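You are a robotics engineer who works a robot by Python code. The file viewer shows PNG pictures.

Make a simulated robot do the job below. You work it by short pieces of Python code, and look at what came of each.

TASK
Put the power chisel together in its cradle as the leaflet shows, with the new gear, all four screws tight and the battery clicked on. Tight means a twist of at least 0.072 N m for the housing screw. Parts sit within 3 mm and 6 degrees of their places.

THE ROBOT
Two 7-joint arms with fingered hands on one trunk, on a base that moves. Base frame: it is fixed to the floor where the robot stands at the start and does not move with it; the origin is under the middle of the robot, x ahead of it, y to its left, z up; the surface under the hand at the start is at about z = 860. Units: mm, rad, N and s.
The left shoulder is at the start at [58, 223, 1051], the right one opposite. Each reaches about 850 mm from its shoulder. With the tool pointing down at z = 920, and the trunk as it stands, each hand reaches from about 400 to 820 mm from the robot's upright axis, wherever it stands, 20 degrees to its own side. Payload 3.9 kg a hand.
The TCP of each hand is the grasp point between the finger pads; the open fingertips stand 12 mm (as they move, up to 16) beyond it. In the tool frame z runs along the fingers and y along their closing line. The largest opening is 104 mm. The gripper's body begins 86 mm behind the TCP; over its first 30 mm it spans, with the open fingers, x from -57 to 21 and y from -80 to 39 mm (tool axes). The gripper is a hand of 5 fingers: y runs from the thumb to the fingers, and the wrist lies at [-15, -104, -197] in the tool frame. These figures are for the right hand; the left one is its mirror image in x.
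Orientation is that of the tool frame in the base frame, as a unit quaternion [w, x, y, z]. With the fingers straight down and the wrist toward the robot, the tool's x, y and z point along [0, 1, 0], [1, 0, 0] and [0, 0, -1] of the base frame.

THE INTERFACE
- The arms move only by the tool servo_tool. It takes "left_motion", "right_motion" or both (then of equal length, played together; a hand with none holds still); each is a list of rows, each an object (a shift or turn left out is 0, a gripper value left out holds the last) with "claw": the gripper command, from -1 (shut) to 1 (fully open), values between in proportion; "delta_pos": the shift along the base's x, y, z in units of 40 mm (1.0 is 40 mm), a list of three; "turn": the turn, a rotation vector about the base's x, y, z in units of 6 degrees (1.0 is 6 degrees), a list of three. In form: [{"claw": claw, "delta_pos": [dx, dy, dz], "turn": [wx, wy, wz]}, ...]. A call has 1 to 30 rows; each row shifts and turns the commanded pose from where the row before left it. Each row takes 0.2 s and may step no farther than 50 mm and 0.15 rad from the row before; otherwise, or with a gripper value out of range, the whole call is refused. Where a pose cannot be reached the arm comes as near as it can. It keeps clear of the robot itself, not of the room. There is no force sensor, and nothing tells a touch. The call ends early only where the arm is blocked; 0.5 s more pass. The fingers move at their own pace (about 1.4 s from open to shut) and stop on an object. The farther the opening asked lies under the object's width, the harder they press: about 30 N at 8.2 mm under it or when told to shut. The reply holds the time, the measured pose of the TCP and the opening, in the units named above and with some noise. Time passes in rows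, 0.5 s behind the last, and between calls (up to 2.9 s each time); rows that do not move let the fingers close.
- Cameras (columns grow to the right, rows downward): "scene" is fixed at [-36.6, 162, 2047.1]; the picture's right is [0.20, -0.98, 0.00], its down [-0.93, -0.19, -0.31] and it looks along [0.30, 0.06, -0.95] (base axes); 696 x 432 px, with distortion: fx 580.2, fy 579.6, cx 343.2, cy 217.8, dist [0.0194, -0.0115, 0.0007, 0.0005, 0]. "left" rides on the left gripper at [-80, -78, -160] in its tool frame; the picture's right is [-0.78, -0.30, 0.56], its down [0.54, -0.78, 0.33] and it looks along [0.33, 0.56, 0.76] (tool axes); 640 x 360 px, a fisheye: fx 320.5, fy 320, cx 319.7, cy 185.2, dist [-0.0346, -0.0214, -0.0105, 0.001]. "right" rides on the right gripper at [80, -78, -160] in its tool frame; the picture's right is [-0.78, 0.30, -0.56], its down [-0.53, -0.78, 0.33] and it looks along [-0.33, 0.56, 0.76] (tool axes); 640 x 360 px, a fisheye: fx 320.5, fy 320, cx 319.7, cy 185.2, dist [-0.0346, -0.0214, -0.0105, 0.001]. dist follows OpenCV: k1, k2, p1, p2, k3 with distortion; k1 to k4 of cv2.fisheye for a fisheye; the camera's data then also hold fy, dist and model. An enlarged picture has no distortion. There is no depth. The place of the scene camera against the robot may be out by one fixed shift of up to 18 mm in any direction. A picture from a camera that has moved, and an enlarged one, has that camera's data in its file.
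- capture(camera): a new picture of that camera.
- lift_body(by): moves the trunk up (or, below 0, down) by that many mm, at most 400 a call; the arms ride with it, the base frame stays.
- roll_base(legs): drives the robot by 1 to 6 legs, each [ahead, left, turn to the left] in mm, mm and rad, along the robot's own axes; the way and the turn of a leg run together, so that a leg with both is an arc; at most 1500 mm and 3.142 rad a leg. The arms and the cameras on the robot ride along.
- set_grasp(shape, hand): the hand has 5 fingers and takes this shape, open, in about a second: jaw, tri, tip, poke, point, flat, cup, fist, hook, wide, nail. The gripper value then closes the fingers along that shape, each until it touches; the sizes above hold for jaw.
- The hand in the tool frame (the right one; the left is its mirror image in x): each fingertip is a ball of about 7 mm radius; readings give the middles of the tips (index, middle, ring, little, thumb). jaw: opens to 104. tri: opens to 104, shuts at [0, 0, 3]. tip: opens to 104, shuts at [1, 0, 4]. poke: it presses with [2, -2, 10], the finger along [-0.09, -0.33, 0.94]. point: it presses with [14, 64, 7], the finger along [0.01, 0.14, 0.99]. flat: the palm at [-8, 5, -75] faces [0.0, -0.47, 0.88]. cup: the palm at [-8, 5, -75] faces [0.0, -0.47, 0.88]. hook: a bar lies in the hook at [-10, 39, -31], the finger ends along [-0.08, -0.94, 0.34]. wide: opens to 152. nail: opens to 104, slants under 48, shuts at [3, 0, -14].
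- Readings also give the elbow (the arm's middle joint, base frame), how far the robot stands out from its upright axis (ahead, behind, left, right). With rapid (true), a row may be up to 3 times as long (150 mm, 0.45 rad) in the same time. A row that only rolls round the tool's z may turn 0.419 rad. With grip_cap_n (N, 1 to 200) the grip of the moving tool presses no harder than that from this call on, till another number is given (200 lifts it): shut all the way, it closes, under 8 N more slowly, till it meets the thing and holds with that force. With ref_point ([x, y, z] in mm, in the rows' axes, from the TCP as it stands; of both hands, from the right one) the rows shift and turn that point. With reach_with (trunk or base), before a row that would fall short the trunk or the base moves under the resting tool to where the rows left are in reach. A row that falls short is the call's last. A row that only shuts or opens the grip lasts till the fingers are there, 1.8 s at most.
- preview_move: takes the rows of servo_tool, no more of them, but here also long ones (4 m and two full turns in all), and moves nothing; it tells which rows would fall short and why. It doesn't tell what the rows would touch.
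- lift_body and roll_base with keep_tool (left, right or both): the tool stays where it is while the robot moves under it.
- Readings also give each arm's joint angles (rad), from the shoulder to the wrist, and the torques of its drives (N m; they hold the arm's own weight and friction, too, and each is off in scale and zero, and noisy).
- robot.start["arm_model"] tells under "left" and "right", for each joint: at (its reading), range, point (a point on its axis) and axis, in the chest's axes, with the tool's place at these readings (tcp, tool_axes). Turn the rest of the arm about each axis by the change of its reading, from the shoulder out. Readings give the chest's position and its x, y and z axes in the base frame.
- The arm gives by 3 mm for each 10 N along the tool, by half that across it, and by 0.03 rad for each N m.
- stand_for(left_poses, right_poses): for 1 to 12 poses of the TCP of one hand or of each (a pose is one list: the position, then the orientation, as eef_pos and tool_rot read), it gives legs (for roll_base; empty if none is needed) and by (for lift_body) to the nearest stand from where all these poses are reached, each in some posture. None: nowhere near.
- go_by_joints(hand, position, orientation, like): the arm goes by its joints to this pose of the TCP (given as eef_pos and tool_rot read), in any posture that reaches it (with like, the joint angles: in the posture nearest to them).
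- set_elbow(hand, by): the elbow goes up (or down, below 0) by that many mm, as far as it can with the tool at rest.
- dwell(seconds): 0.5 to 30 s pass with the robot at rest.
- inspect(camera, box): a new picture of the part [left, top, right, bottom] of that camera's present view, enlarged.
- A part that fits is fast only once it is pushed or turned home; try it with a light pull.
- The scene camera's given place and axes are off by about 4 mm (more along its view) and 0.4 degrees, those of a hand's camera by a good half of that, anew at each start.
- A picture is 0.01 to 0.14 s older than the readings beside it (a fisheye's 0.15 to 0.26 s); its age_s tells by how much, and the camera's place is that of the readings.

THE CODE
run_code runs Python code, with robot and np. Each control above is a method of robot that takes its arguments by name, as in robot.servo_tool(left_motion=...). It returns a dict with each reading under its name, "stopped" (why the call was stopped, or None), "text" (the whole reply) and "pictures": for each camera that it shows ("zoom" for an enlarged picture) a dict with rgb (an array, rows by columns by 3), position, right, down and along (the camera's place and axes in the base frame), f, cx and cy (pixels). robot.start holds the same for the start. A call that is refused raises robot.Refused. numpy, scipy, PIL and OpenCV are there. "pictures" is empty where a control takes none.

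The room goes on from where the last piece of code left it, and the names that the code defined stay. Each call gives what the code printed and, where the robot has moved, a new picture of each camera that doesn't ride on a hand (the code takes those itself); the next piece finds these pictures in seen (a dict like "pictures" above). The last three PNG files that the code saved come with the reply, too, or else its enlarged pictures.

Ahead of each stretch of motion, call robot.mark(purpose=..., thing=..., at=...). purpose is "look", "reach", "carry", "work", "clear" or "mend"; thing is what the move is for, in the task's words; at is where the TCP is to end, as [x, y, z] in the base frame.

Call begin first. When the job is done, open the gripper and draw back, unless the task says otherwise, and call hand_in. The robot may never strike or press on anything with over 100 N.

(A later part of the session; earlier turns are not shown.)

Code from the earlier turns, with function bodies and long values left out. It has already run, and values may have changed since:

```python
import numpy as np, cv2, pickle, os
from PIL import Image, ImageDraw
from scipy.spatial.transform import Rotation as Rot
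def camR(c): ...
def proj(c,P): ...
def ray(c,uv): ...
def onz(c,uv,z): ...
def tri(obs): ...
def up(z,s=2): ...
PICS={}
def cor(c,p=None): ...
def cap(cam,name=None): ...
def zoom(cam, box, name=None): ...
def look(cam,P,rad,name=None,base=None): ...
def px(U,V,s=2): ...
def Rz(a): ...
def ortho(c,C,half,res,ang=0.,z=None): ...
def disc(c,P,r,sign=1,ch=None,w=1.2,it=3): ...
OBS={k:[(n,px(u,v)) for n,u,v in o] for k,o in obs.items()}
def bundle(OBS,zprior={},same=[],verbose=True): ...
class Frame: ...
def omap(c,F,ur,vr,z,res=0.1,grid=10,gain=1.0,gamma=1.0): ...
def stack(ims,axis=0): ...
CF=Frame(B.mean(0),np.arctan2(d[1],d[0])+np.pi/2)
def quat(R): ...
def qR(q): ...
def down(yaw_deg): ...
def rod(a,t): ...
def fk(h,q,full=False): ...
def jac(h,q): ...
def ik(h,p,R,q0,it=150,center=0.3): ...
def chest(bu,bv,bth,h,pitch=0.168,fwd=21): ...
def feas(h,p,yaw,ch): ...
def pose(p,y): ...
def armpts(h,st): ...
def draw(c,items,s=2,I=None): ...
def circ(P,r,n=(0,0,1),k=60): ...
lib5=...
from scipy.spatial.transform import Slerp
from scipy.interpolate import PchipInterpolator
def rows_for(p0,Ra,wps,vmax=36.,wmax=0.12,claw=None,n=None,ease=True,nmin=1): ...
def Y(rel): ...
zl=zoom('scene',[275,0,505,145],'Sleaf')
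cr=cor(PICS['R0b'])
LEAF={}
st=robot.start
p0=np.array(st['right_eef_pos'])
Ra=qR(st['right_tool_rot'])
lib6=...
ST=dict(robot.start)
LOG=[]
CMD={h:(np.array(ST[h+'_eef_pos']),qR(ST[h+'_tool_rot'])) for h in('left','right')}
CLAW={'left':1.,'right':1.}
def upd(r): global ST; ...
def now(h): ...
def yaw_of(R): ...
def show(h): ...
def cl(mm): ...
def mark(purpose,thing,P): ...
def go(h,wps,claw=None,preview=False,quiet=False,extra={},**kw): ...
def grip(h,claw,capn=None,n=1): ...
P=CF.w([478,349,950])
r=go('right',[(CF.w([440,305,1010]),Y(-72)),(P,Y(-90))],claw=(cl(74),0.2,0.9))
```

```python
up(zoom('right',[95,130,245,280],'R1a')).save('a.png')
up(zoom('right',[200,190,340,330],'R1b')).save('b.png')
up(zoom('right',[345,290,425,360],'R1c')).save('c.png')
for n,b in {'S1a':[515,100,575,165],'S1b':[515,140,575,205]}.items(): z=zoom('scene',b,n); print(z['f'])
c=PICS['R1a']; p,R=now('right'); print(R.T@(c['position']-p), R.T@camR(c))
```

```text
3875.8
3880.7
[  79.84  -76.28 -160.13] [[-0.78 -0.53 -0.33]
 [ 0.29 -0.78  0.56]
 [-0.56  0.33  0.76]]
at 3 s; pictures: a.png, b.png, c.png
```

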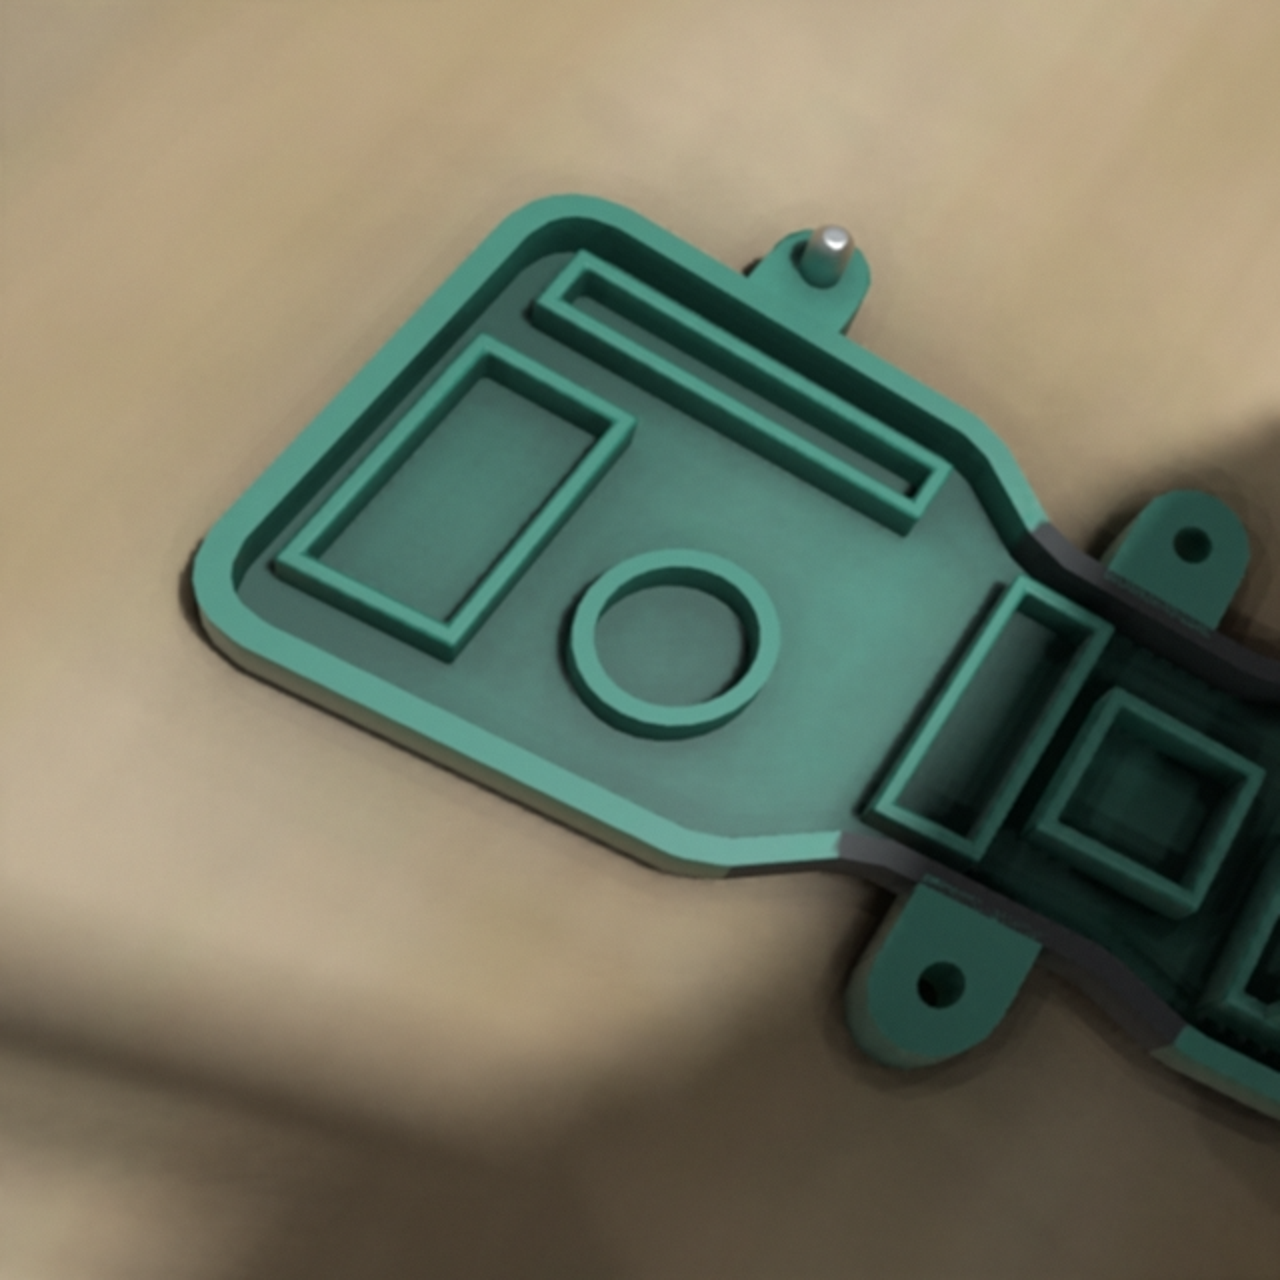

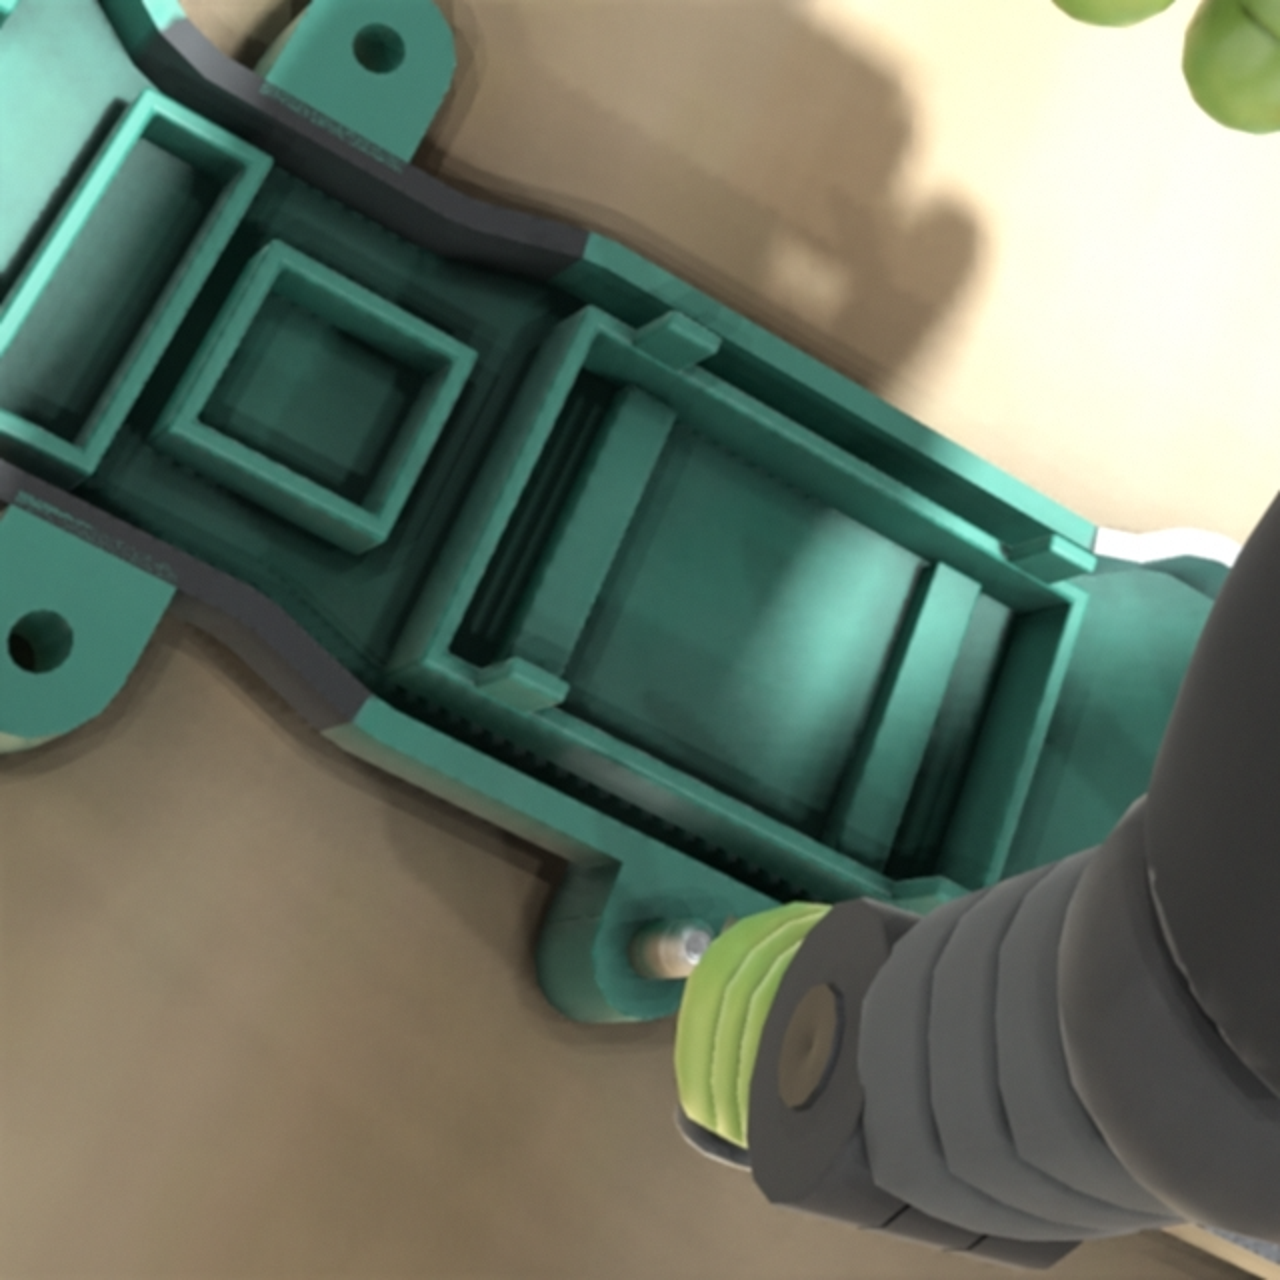

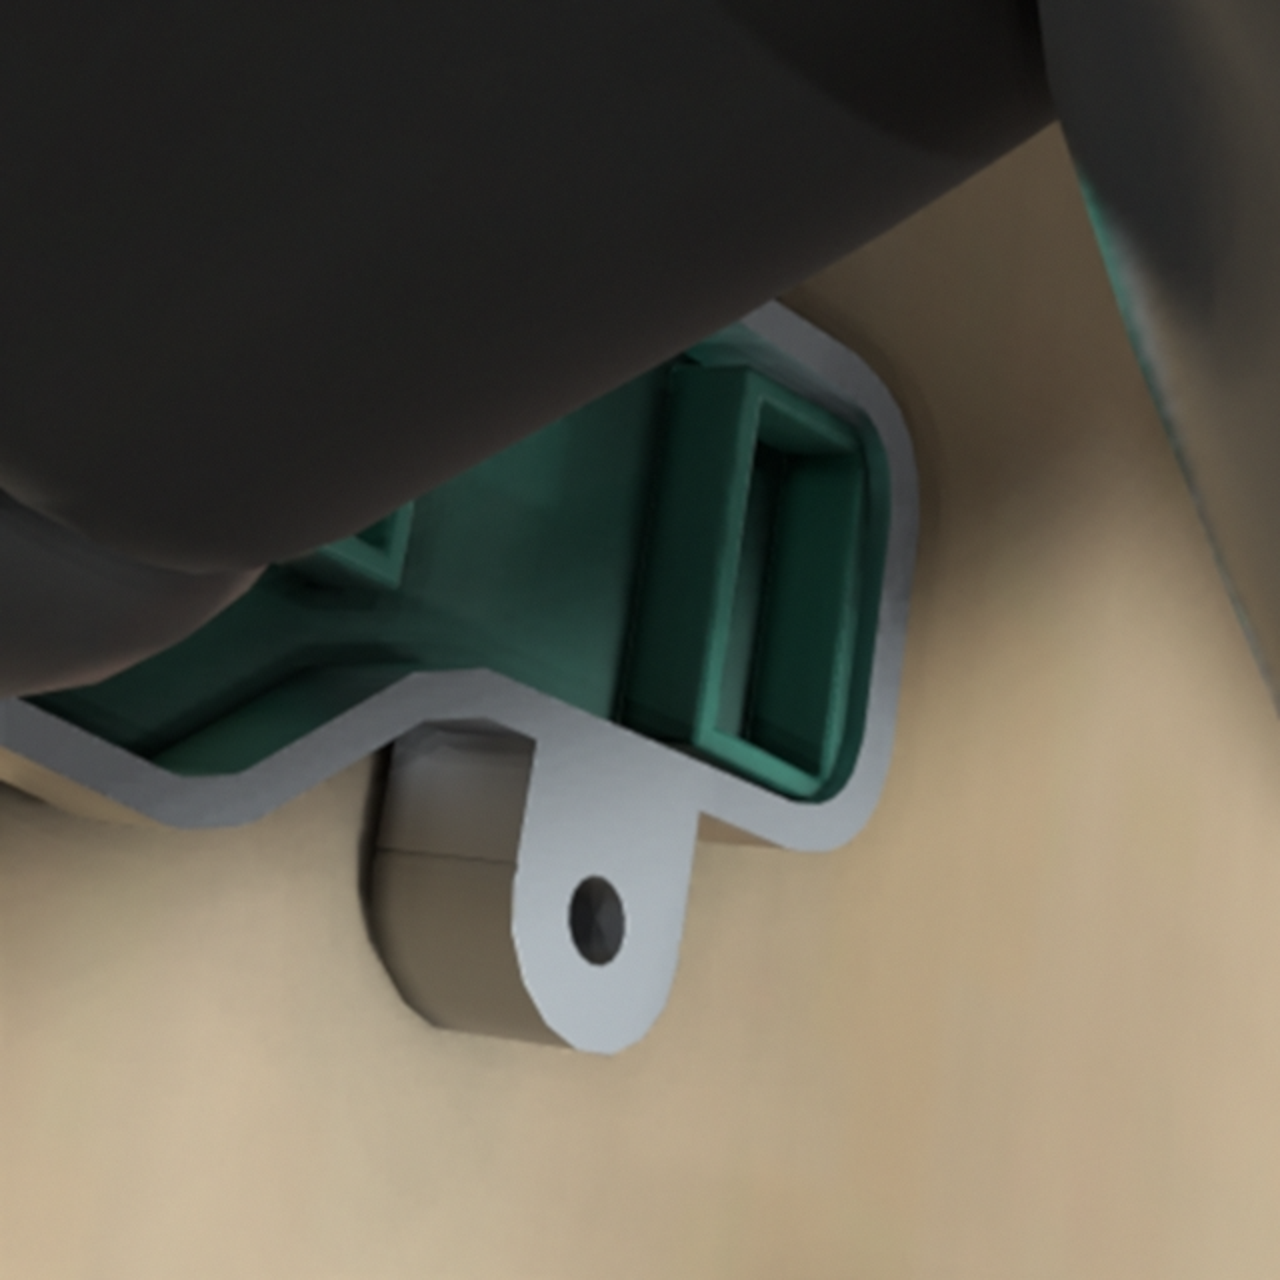

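```python
for n in ['R1','R1a','R1b','R1c']: print(n,PICS[n]['position'],np.round(PICS[n]['along'],4).tolist(),PICS[n]['age_s'])
for i in range(3):
    r=upd(robot.dwell(seconds=0.5)); p,R=now('right'); c=cap('right'); print(ST['time'],CF.l(p),ST['right_tool_rot'],c['position'],np.round(c['along'],4).tolist(),R.T@(c['position']-p),ST['right_joint torques'])
```

```text
R1 [ 705.7  -57.5 1110. ] [-0.2501, -0.6016, -0.7586] 0.159
R1a [ 705.7  -57.5 1110. ] [-0.2501, -0.6016, -0.7586] 0.159
R1b [ 705.7  -57.5 1110. ] [-0.2501, -0.6016, -0.7586] 0.159
R1c [ 705.7  -57.5 1110. ] [-0.2501, -0.6016, -0.7586] 0.159
3.8 [477.03 350.   949.9 ] [0.0, 0.997, 0.073, 0.0] [ 705.9  -57.8 1109.8] [-0.2506, -0.6005, -0.7594] [  80.2   -76.53 -159.9 ] [18.54, 1.91, 3.85, -3.25, -0.79, 0.38, 0.14]
4.3 [477.13 349.99 950.1 ] [0.0, 0.997, 0.073, 0.0] [ 705.9  -57.9 1109.9] [-0.2504, -0.6005, -0.7594] [  80.2   -76.53 -159.8 ] [17.88, 1.99, 3.63, -3.02, -0.82, 0.34, 0.14]
4.8 [477.13 349.99 950.1 ] [0.0, 0.997, 0.073, 0.0] [ 705.9  -57.9 1110. ] [-0.2505, -0.6005, -0.7595] [  80.2   -76.53 -159.9 ] [17.59, 1.94, 3.96, -3.57, -0.79, 0.32, 0.14]
at 5 s; pictures: scene
```

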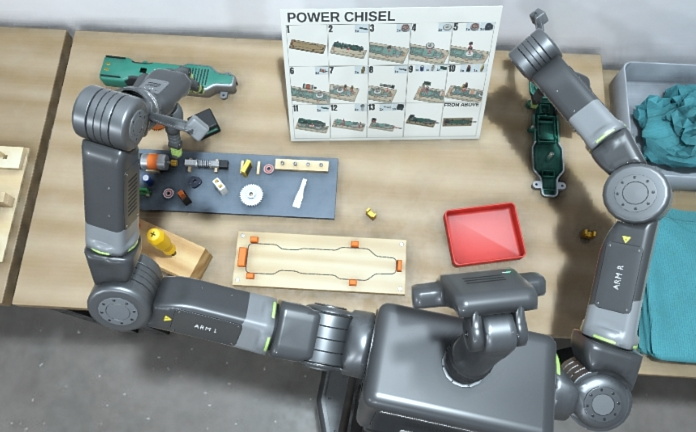

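```python
new={'lsHn':[('R1a',942,985),('R1b',41,641),('Sls',585,276)],
 'lsHf':[('R1a',1192,545),('R1b',379,48),('Sls',751,284),('R0c',920,511)],
 'lsPf':[('R1a',835,238),('Sls',767,145)],
 'lsPn':[('R1b',695,946),('Sls',596,411),('R0c',493,762)],
 'lsRing':[('R1a',675,637),('Sls',635,181)],
 'lsFn':[('R1c',597,920),('S1ls',618,748)]}
for k,o in new.items(): OBS[k]=[(n,px(u,v)) for n,u,v in o]
def refine_disc(k,r,sign,z=None,ch=None,w=1.0):
    P,e=tri([(cor(PICS[n]),uv) for n,uv in OBS[k]]); out=[]
    for n,uv in OBS[k]:
        c=cor(PICS[n]); Q=onz(c,uv,P[2] if z is None else z); Q2,r2,res=disc(c,Q,r,sign,ch,w); uv2=proj(c,Q2)
        print(k,n,'r %.2f res %.3f'%(r2,res),'shift px',uv2-uv); out.append((n,uv2))
    OBS[k]=out
for k in['lsHn','lsHf','lsFn']: refine_disc(k,2.3,-1)
SAME=[['boltBL','boltFL','boltBR','boltFR'],['scr1','scr2','scr3','scr4'],['matTR','matBR'],['term1','term2'],['blkTL','blkTR'],['g1a','g1b'],['bit1','bit2'],['lsHn','lsHf','lsFn'],['lsPf','lsPn'],['brgA','brgB']]
PT=bundle(OBS,same=SAME,verbose=False)
for k,p in PT.items(): print(k,CF.l(p),[float(np.round(np.linalg.norm(proj(cor(PICS[n]),p)-uv),1)) for n,uv in OBS[k]])
```

```text
lsHn R1a r 2.64 res 0.055 shift px [-0.38 -0.21]
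lsHn R1b r 2.68 res 0.040 shift px [-0.24 -0.02]
lsHn Sls r 2.38 res 0.163 shift px [-0.19 -0.13]
lsHf R1a r 2.60 res 0.076 shift px [-0.02 -0.19]
lsHf R1b r 2.63 res 0.059 shift px [-0.26  0.05]
lsHf Sls r 2.34 res 0.158 shift px [-0.25 -0.09]
lsHf R0c r 2.63 res 0.067 shift px [0.23 0.09]
lsFn R1c r 2.68 res 0.029 shift px [-0.21  0.05]
lsFn S1ls r 2.41 res 0.170 shift px [0.1  0.21]
scene [-0.32 -0.14  0.29] [-8.36 -2.4  -5.37]
left [0.01 0.18 0.05] [ 0.24  1.2  -1.17]
right [ 0.24 -0.02  0.16] [2.17 1.16 1.66]
scr1 [-96.3  212.34 886.58] [0.3, 0.2, 0.5]
scr2 [-68.21 212.52 886.59] [0.2, 0.2, 0.4]
scr3 [-40.2  212.54 886.58] [0.2, 0.2, 0.1]
scr4 [-11.93 212.66 886.59] [0.7, 0.7, 0.0]
brgB [-126.02  200.4   877.28] [0.2, 0.3, 0.4]
gear [-156.3   136.54  887.3 ] [0.2, 0.2]
blkTL [-112.08  223.63  880.07] [0.6, 0.9]
blkTR [  3.89 224.36 880.07] [0.1, 0.1, 0.6]
matTR [ 23.71 237.66 866.19] [0.9, 0.5, 0.8]
bit1 [-67.55 119.36 870.57] [0.4, 0.3]
bit2 [-52.34 115.83 870.56] [0.4, 0.3]
brgA [-336.1   131.82  877.28] [0.1, 0.1]
cam [-282.49  161.7   879.95] [0.2, 0.2]
term1 [-229.1   155.37  905.19] [0.1, 0.1]
term2 [-219.35  145.12  905.19] [0.1, 0.1]
boltBL [-166.2    46.25  878.37] [0.2, 0.2, 0.4]
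boltFL [-166.3   -48.09  878.37] [0.1, 0.2]
boltBR [167.71  46.13 878.37] [0.3, 0.2, 0.3]
boltFR [167.79 -48.29 878.37] [0.1, 0.1]
matBR [ 24.2   98.11 866.18] [0.9, 0.6, 0.5]
g1a [ 94.9  115.86 885.64] [0.5, 0.2, 1.6]
g1b [108.26 104.51 885.64] [0.2, 1.6, 0.7]
drvY [-291.26   -8.1  1054.98] [0.0, 0.0]
lsHn [450.76 394.84 875.46] [0.0, 0.0, 0.3]
lsHf [514.97 394.89 875.45] [0.2, 0.2, 0.1, 0.4]
lsPf [521.2  452.03 884.49] [0.2, 0.7]
lsPn [449.8  331.61 884.5 ] [0.4, 0.3, 0.4]
lsRing [472.97 440.28 871.66] [0.1, 0.4]
lsFn [455.42 197.22 875.46] [0.1, 0.3]
at 5 s; pictures: none, as the robot has not moved
```

```python
def vdrop(c,uv_top,z_top,uv_bot):
    P=onz(c,uv_top,z_top); d=ray(c,uv_bot); o=c['position']
    t=((P-o)[:2]@d[:2])/(d[:2]@d[:2]); Q=o+t*d; return P,Q[2],np.linalg.norm(Q[:2]-P[:2])
print(vdrop(cor(PICS['R1c']),px(518,862),875.46,px(376,850)))
print(CF.l(tri([(cor(PICS['S0e']),px(1172,616)),(cor(PICS['L0f']),px(905,658))])[0]))
B=np.array([PT[k] for k in['boltBL','boltFL','boltBR','boltFR']]); d=(B[2]+B[3]-B[0]-B[1])
CF=Frame(B.mean(0),np.arctan2(d[1],d[0])+np.pi/2); print(CF.o,np.degrees(CF.ang))
# shell frame on the table: u toward nose
m=(PT['lsHn']+PT['lsHf'])/2; dv=PT['lsHf']-PT['lsHn']; ang=np.arctan2(dv[1],dv[0]); SF=Frame(m,ang)
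print('yaw',np.degrees(ang-CF.ang),CF.l(m))
for k in PT:
    if k.startswith('ls'): print(k,SF.l(PT[k]))
a=omap(cor(PICS['R1a']),SF,(-95,30),(-45,45),875.46,res=0.09,grid=5); a.save('a.png')
a=omap(cor(PICS['R1b']),SF,(-20,105),(-45,45),875.46,res=0.09,grid=5,gamma=0.7); a.save('b.png')
a=omap(cor(PICS['S1b']),SF,(90,230),(-45,45),875.46,res=0.1,grid=5,gamma=0.7); a.save('c.png')
```

```text
(array([ 491.35, -145.44,  875.46]), np.float64(861.3959762399837), np.float64(0.18500342769444242))
[-227.55    1.77  860.72]
[222.77 276.56   0.  ] 8.11565634551054
yaw -89.9237969072729 [481.92 396.1  875.46]
lsHn [ -0.   -32.1  875.46]
lsHf [ -0.    32.1  875.45]
lsPf [-57.13  38.38 884.49]
lsPn [ 63.23 -33.12 884.5 ]
lsRing [-45.42  -9.86 871.66]
lsFn [197.62 -27.61 875.46]
at 5 s; pictures: a.png, b.png, c.png
```

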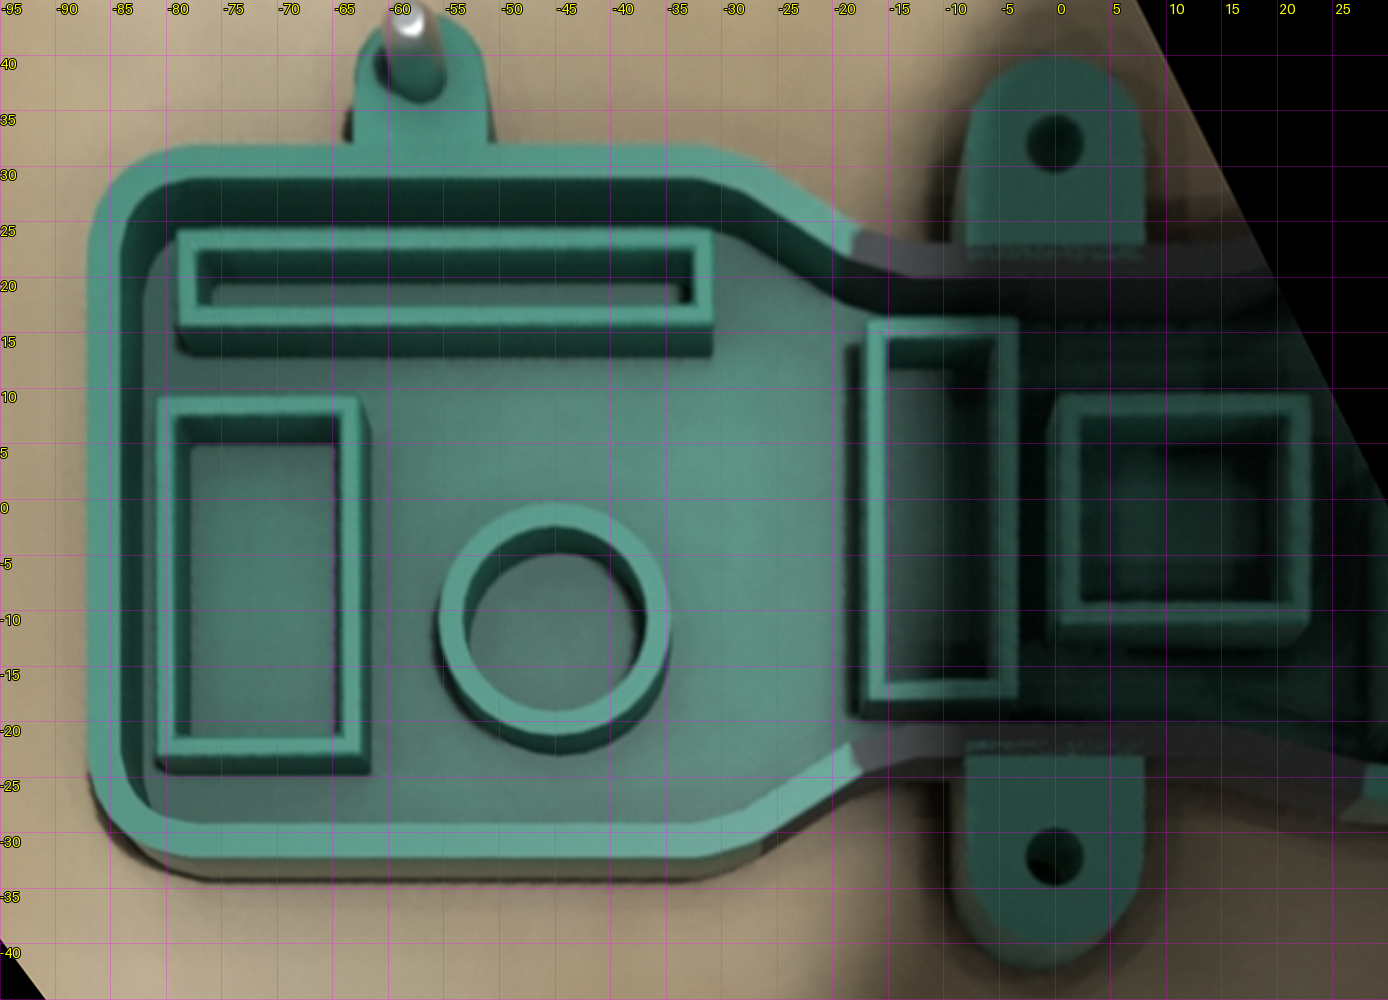

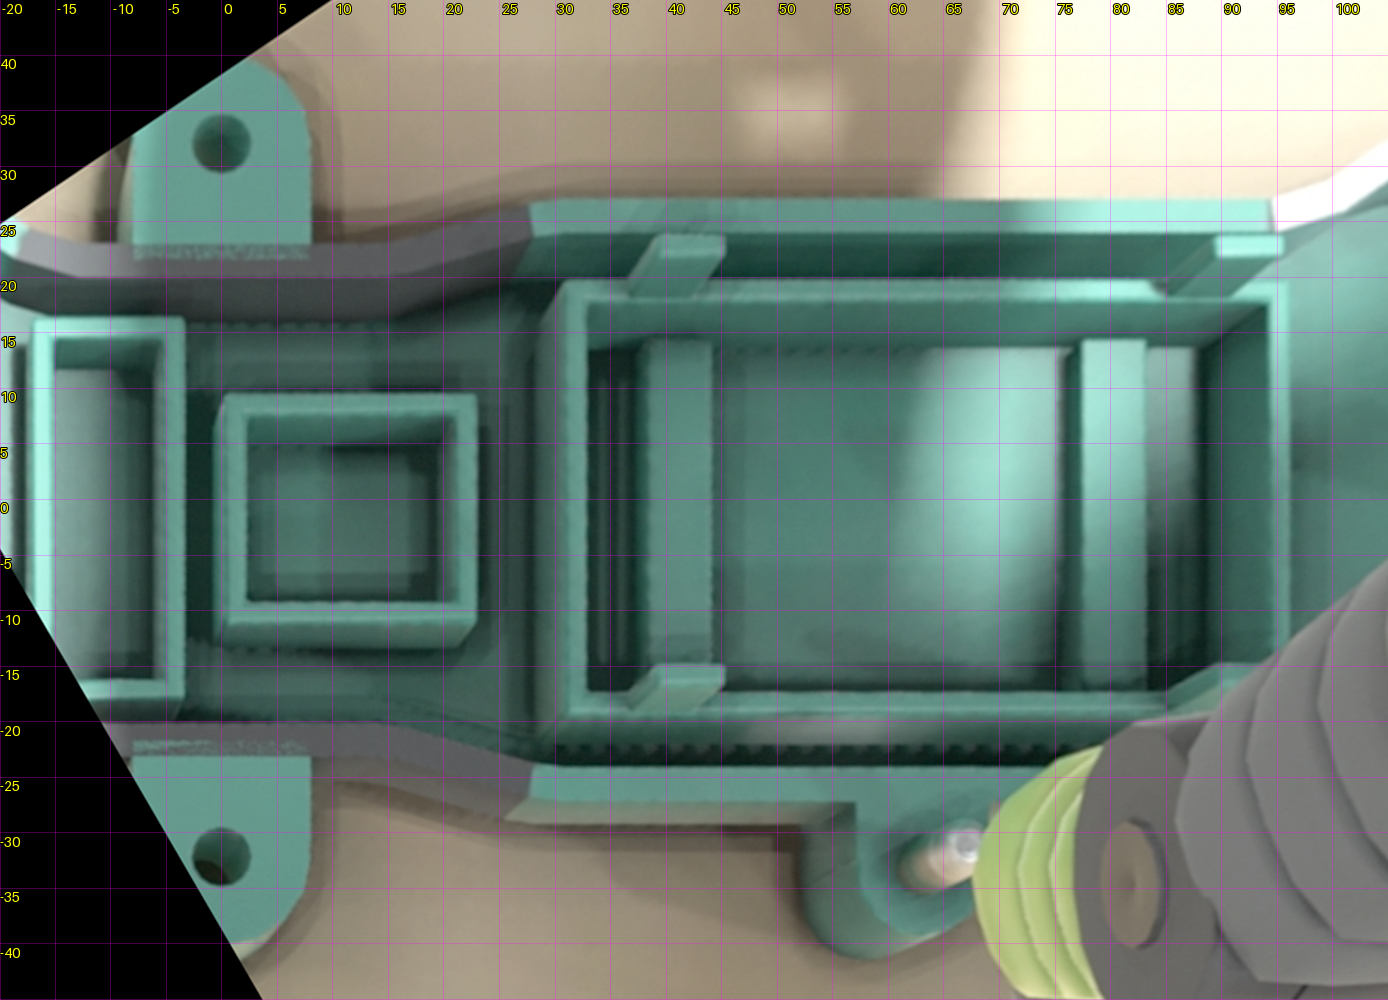

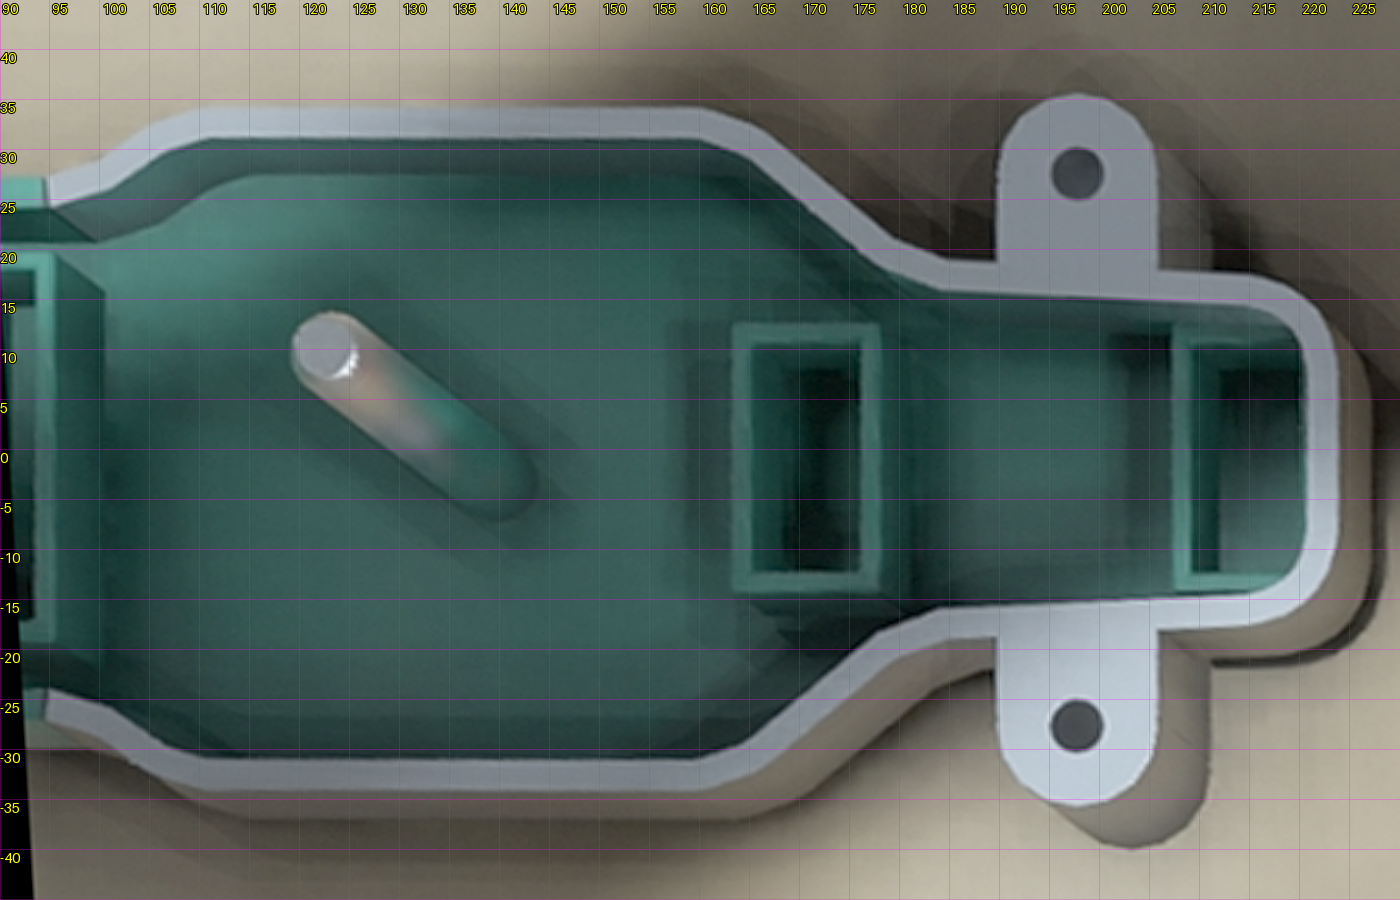

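```python
lib7=r'''
def to(h,P,R=None,**kw):
    """move so that the measured TCP ends at P (the present standing error is taken off)"""
    p,Rn=now(h); pc,Rc=CMD[h]
    return go(h,[(pc+(np.asarray(P)-p),Rc if R is None else R)],**kw)
def settle(t=0.5): return upd(robot.dwell(seconds=t))
'''
open('lib.py','a').write(lib7); exec(lib7)
G=SF.w([43,0,875.0]); print(CF.l(G))
p,_=now('right'); pc,Rc=CMD['right']; off=pc-p; off-= (off@Rc[:,1])*Rc[:,1]
go('right',[(G+off+[0,0,35],Rc),(G+off,Rc)],vmax=22)
up(zoom('right',[215,170,385,340],'R2a')).save('a.png')
up(zoom('scene',[490,55,610,205],'S2')).save('b.png')
```

```text
[481.98 353.1  875.  ]
right t 6.8 uvz [482.72 352.21 876.6 ] yaw -89.74 err [0.73 0.1  1.7 ] [-0.01 -0.11  0.23] open 73.2 jaw stopped None
   q [ 2.02  0.09 -2.11  0.96 -1.57  1.71 -0.96] tau [17.75  2.08  3.85 -3.42 -0.7   0.42  0.11] elbow [ 526.   80. 1133.]
   tips [[5.3, 44.2, 3.6], [-10.6, 43.9, 4.5], [-26.7, 45.1, 0.2], [-43.0, 46.0, -13.3], [0.8, -45.3, 2.9]]
at 7 s; pictures: scene, a.png, b.png
```

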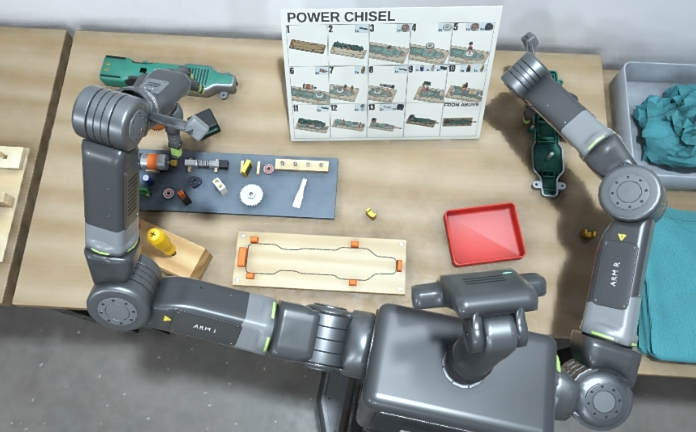

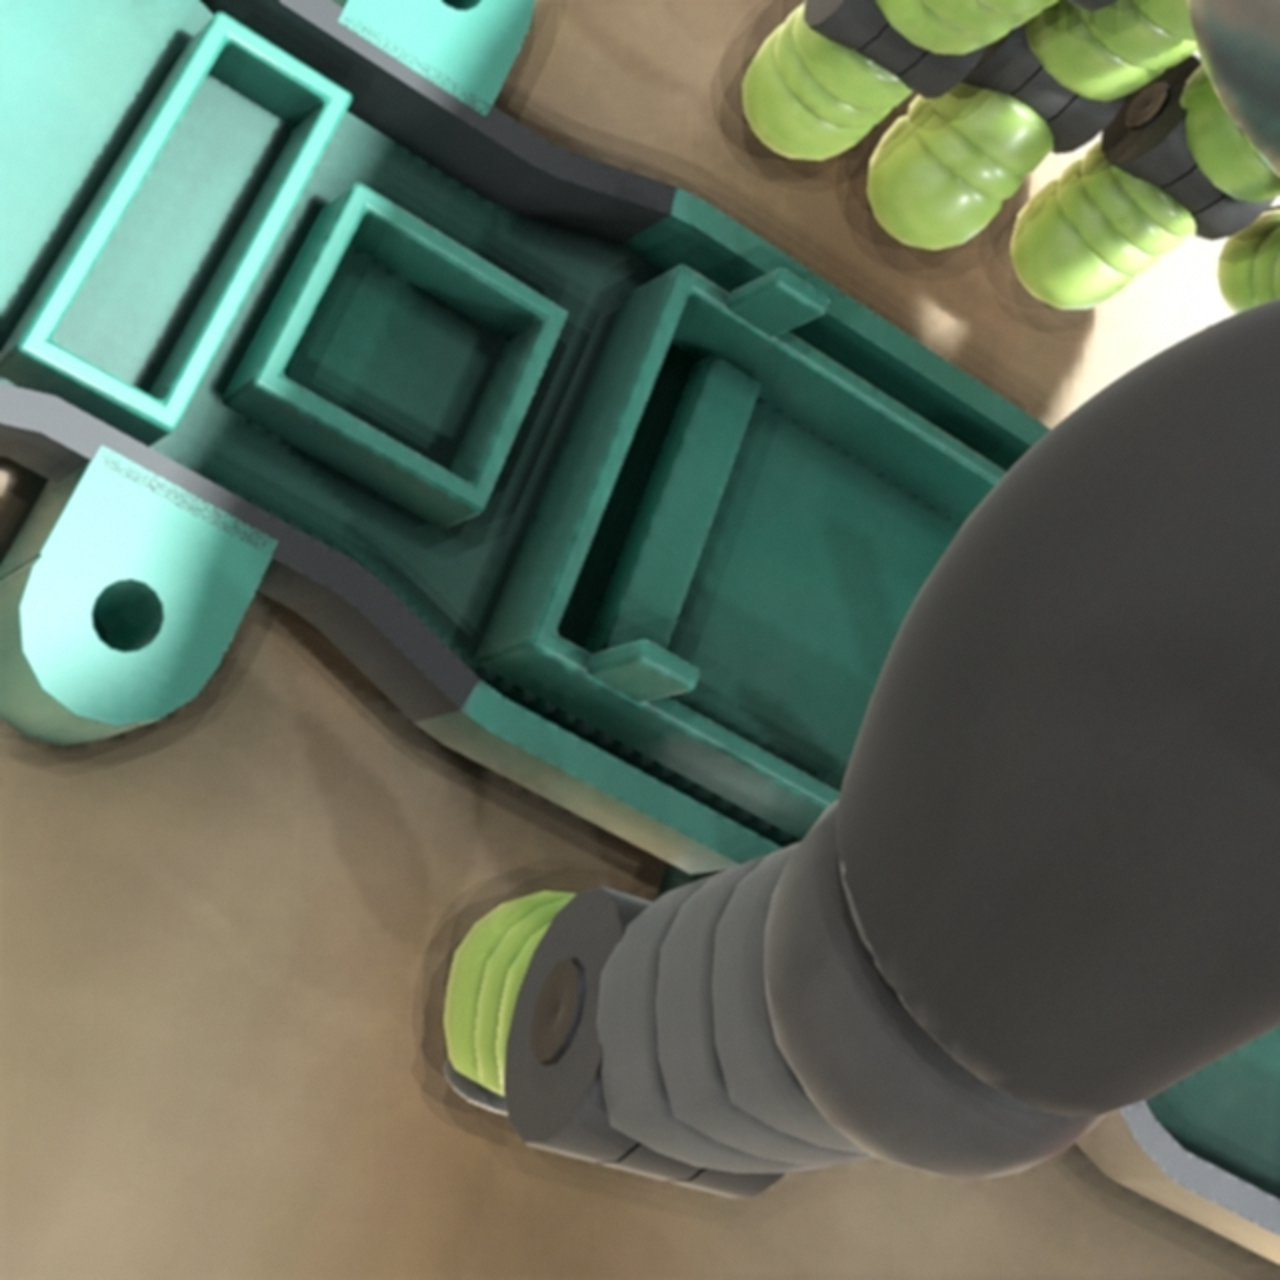

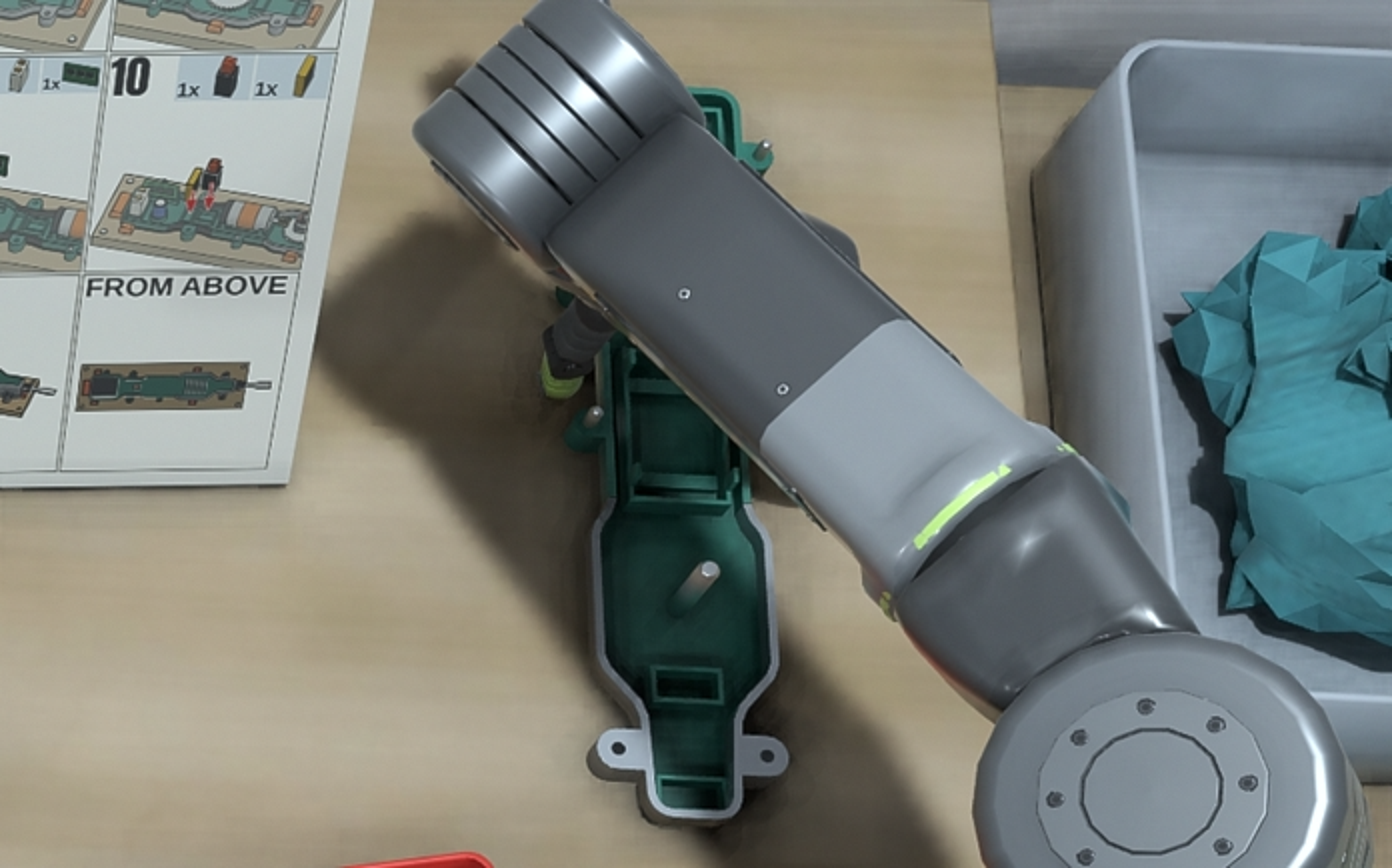

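```python
settle(); show('right')
def camrel(h):
    p,R=now(h); c=cap(h); print(h,'cam in tool',R.T@(c['position']-p))
camrel('right'); camrel('left')
def add_disc(k,cam,r,sign,name,rad=14,ch=None,w=1.5,P=None,draw_it=None):
    P=PT[k] if P is None else P
    z=look(cam,P,rad,name); c=cor(z); Q,r2,res=disc(c,P,r,sign,ch,w,it=4); uv=proj(c,Q)
    print(k,name,'r %.2f res %.3f'%(r2,res),'off',CF.R.T@(Q-P),'f',z['f'])
    OBS.setdefault(k,[]).append((name,uv))
    if draw_it is not None: draw_it.append(draw(c,[(circ(Q,r2),'red')],s=1))
    return Q
ims=[]
add_disc('lsHn','right',2.6,-1,'R2n',draw_it=ims); add_disc('lsHf','right',2.6,-1,'R2f',draw_it=ims)
stack(ims,1).save('a.png')
z=zoom('right',[215,170,385,340],'R2a'); c=cor(z); p,R=now('right')
it=[(circ(p+R@np.array(t),7,p+R@np.array(t)-c['position']),'red') for t in ST['right_fingertips']]
draw(c,it).save('b.png')
```

```text
right t 7.3 uvz [482.74 352.41 876.8 ] yaw -89.74 err [0.76 0.3  1.9 ] [0.   0.   0.23] open 73.2 jaw stopped None
   q [ 2.02  0.09 -2.11  0.96 -1.56  1.71 -0.96] tau [17.96  0.76  3.6  -3.28 -0.73  0.46  0.16] elbow [ 526.   80. 1133.]
   tips [[5.3, 44.2, 3.6], [-10.6, 43.9, 4.5], [-26.7, 45.1, 0.2], [-43.0, 46.0, -13.3], [0.8, -45.3, 2.9]]
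right cam in tool [  79.16  -77.7  -160.5 ]
left cam in tool [ -80.23  -77.93 -160.58]
lsHn R2n r 2.69 res 0.015 off [-0.33 -0.73  0.  ] f 2387.5
lsHf R2f r 2.67 res 0.029 off [-0.36 -0.78  0.  ] f 2387.5
at 7 s; pictures: scene, a.png, b.png
```

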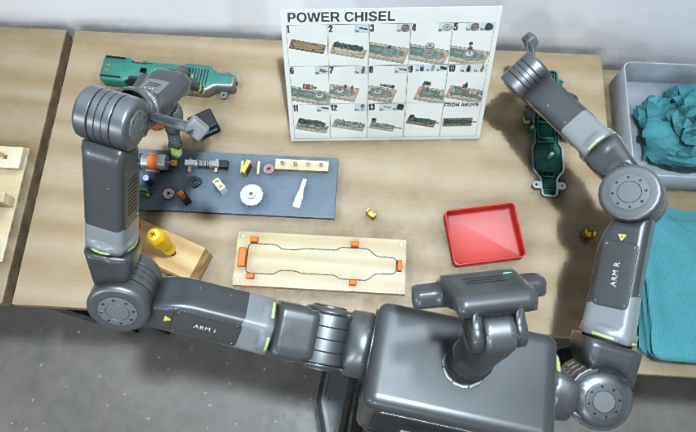

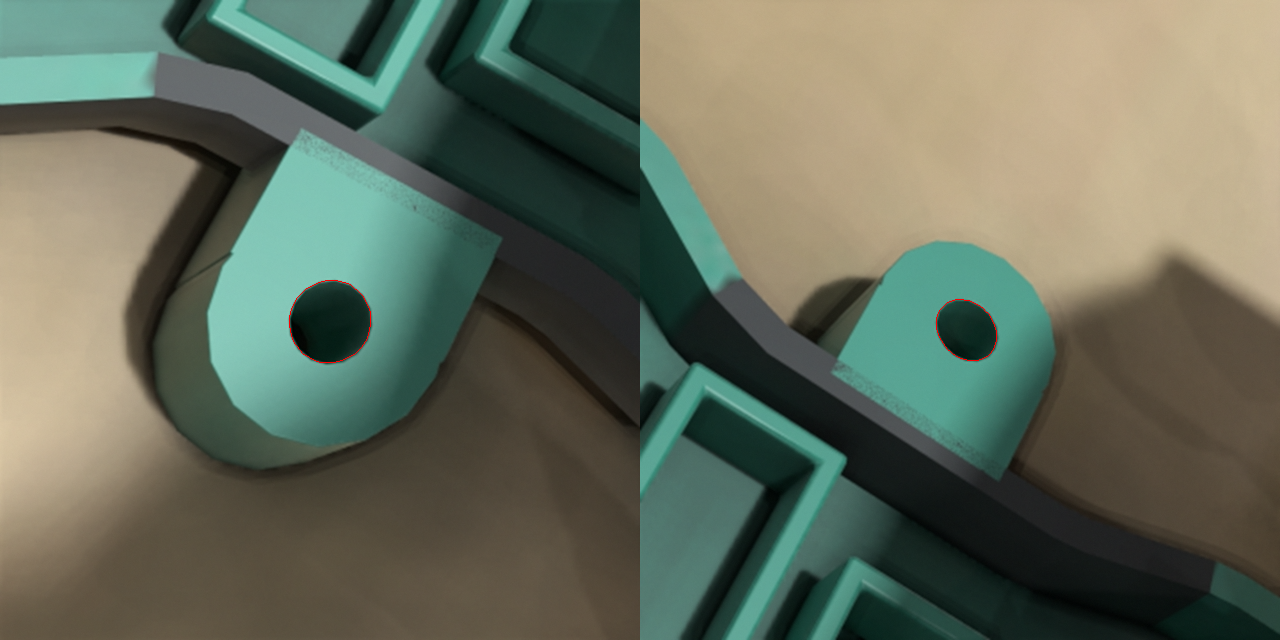

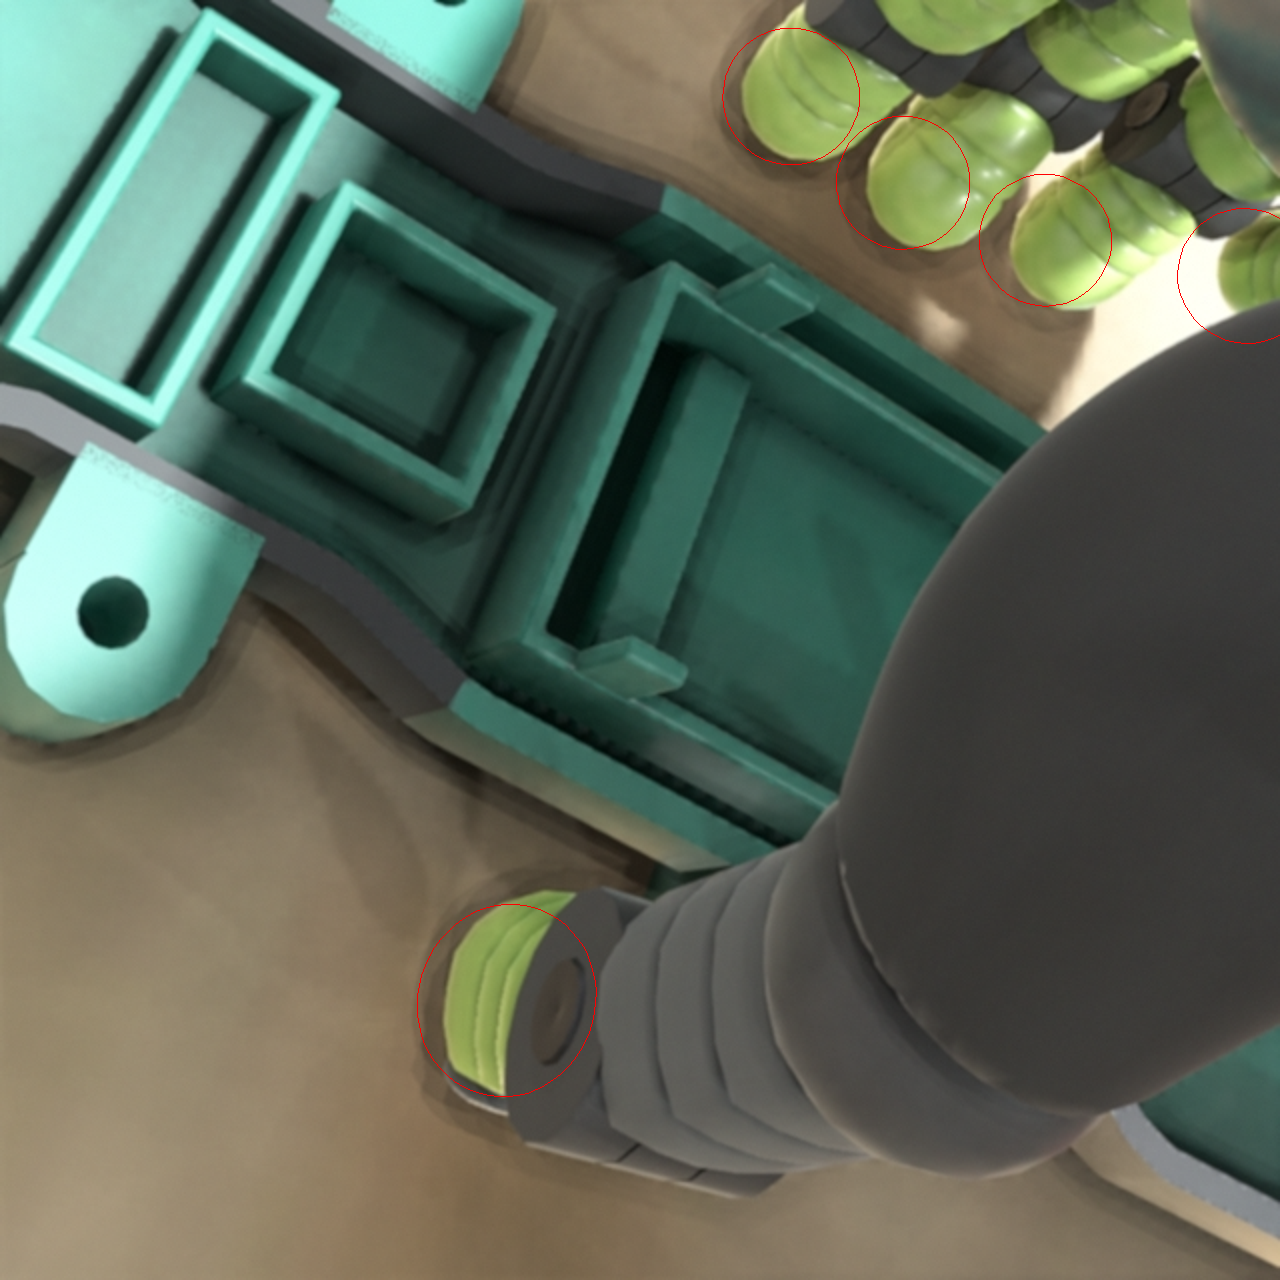

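```python
mark('reach','lower housing half',G)
pc,Rc=CMD['right']
go('right',[(pc+CF.R@np.array([-0.5,0.3,-2.0]),Rc)],claw=cl(62),n=2,extra={'grip_cap_n':18},quiet=True)
grip('right',-1,18)
settle(); show('right'); camrel('right')
z=zoom('right',[215,170,385,340],'R3a'); c=cor(z); p,R=now('right')
it=[(circ(p+R@np.array(t),7,p+R@np.array(t)-c['position']),'red') for t in ST['right_fingertips']]
draw(c,it).save('b.png')
up(zoom('scene',[490,55,610,205],'S3')).save('a.png')
```

```text
right t 9.5 uvz [480.75 349.76 873.5 ] yaw -89.74 err [-0.73 -2.65  0.6 ] [0.   0.   0.23] open 47.1 jaw stopped None
   q [ 2.01  0.09 -2.11  0.96 -1.57  1.71 -0.96] tau [18.48  1.72  4.52 -3.4  -0.8   0.42  0.08] elbow [ 529.   78. 1132.]
   tips [[6.5, 30.7, 3.9], [-10.7, 31.3, 4.2], [-27.3, 31.1, -0.8], [-43.9, 27.8, -12.2], [0.7, -33.1, 3.4]]
right t 10.0 uvz [480.85 349.75 873.8 ] yaw -89.74 err [-0.63 -2.66  0.9 ] [0.   0.   0.23] open 46.0 jaw stopped None
   q [ 2.02  0.09 -2.11  0.96 -1.57  1.71 -0.96] tau [18.5   0.86  4.01 -3.18 -0.79  0.39  0.1 ] elbow [ 529.   78. 1132.]
   tips [[4.9, 30.7, 4.5], [-10.7, 31.3, 4.2], [-27.7, 29.2, -0.4], [-42.9, 27.1, -11.9], [0.7, -33.1, 3.4]]
right cam in tool [  82.65  -76.68 -159.  ]
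at 10 s; pictures: scene, b.png, a.png
```

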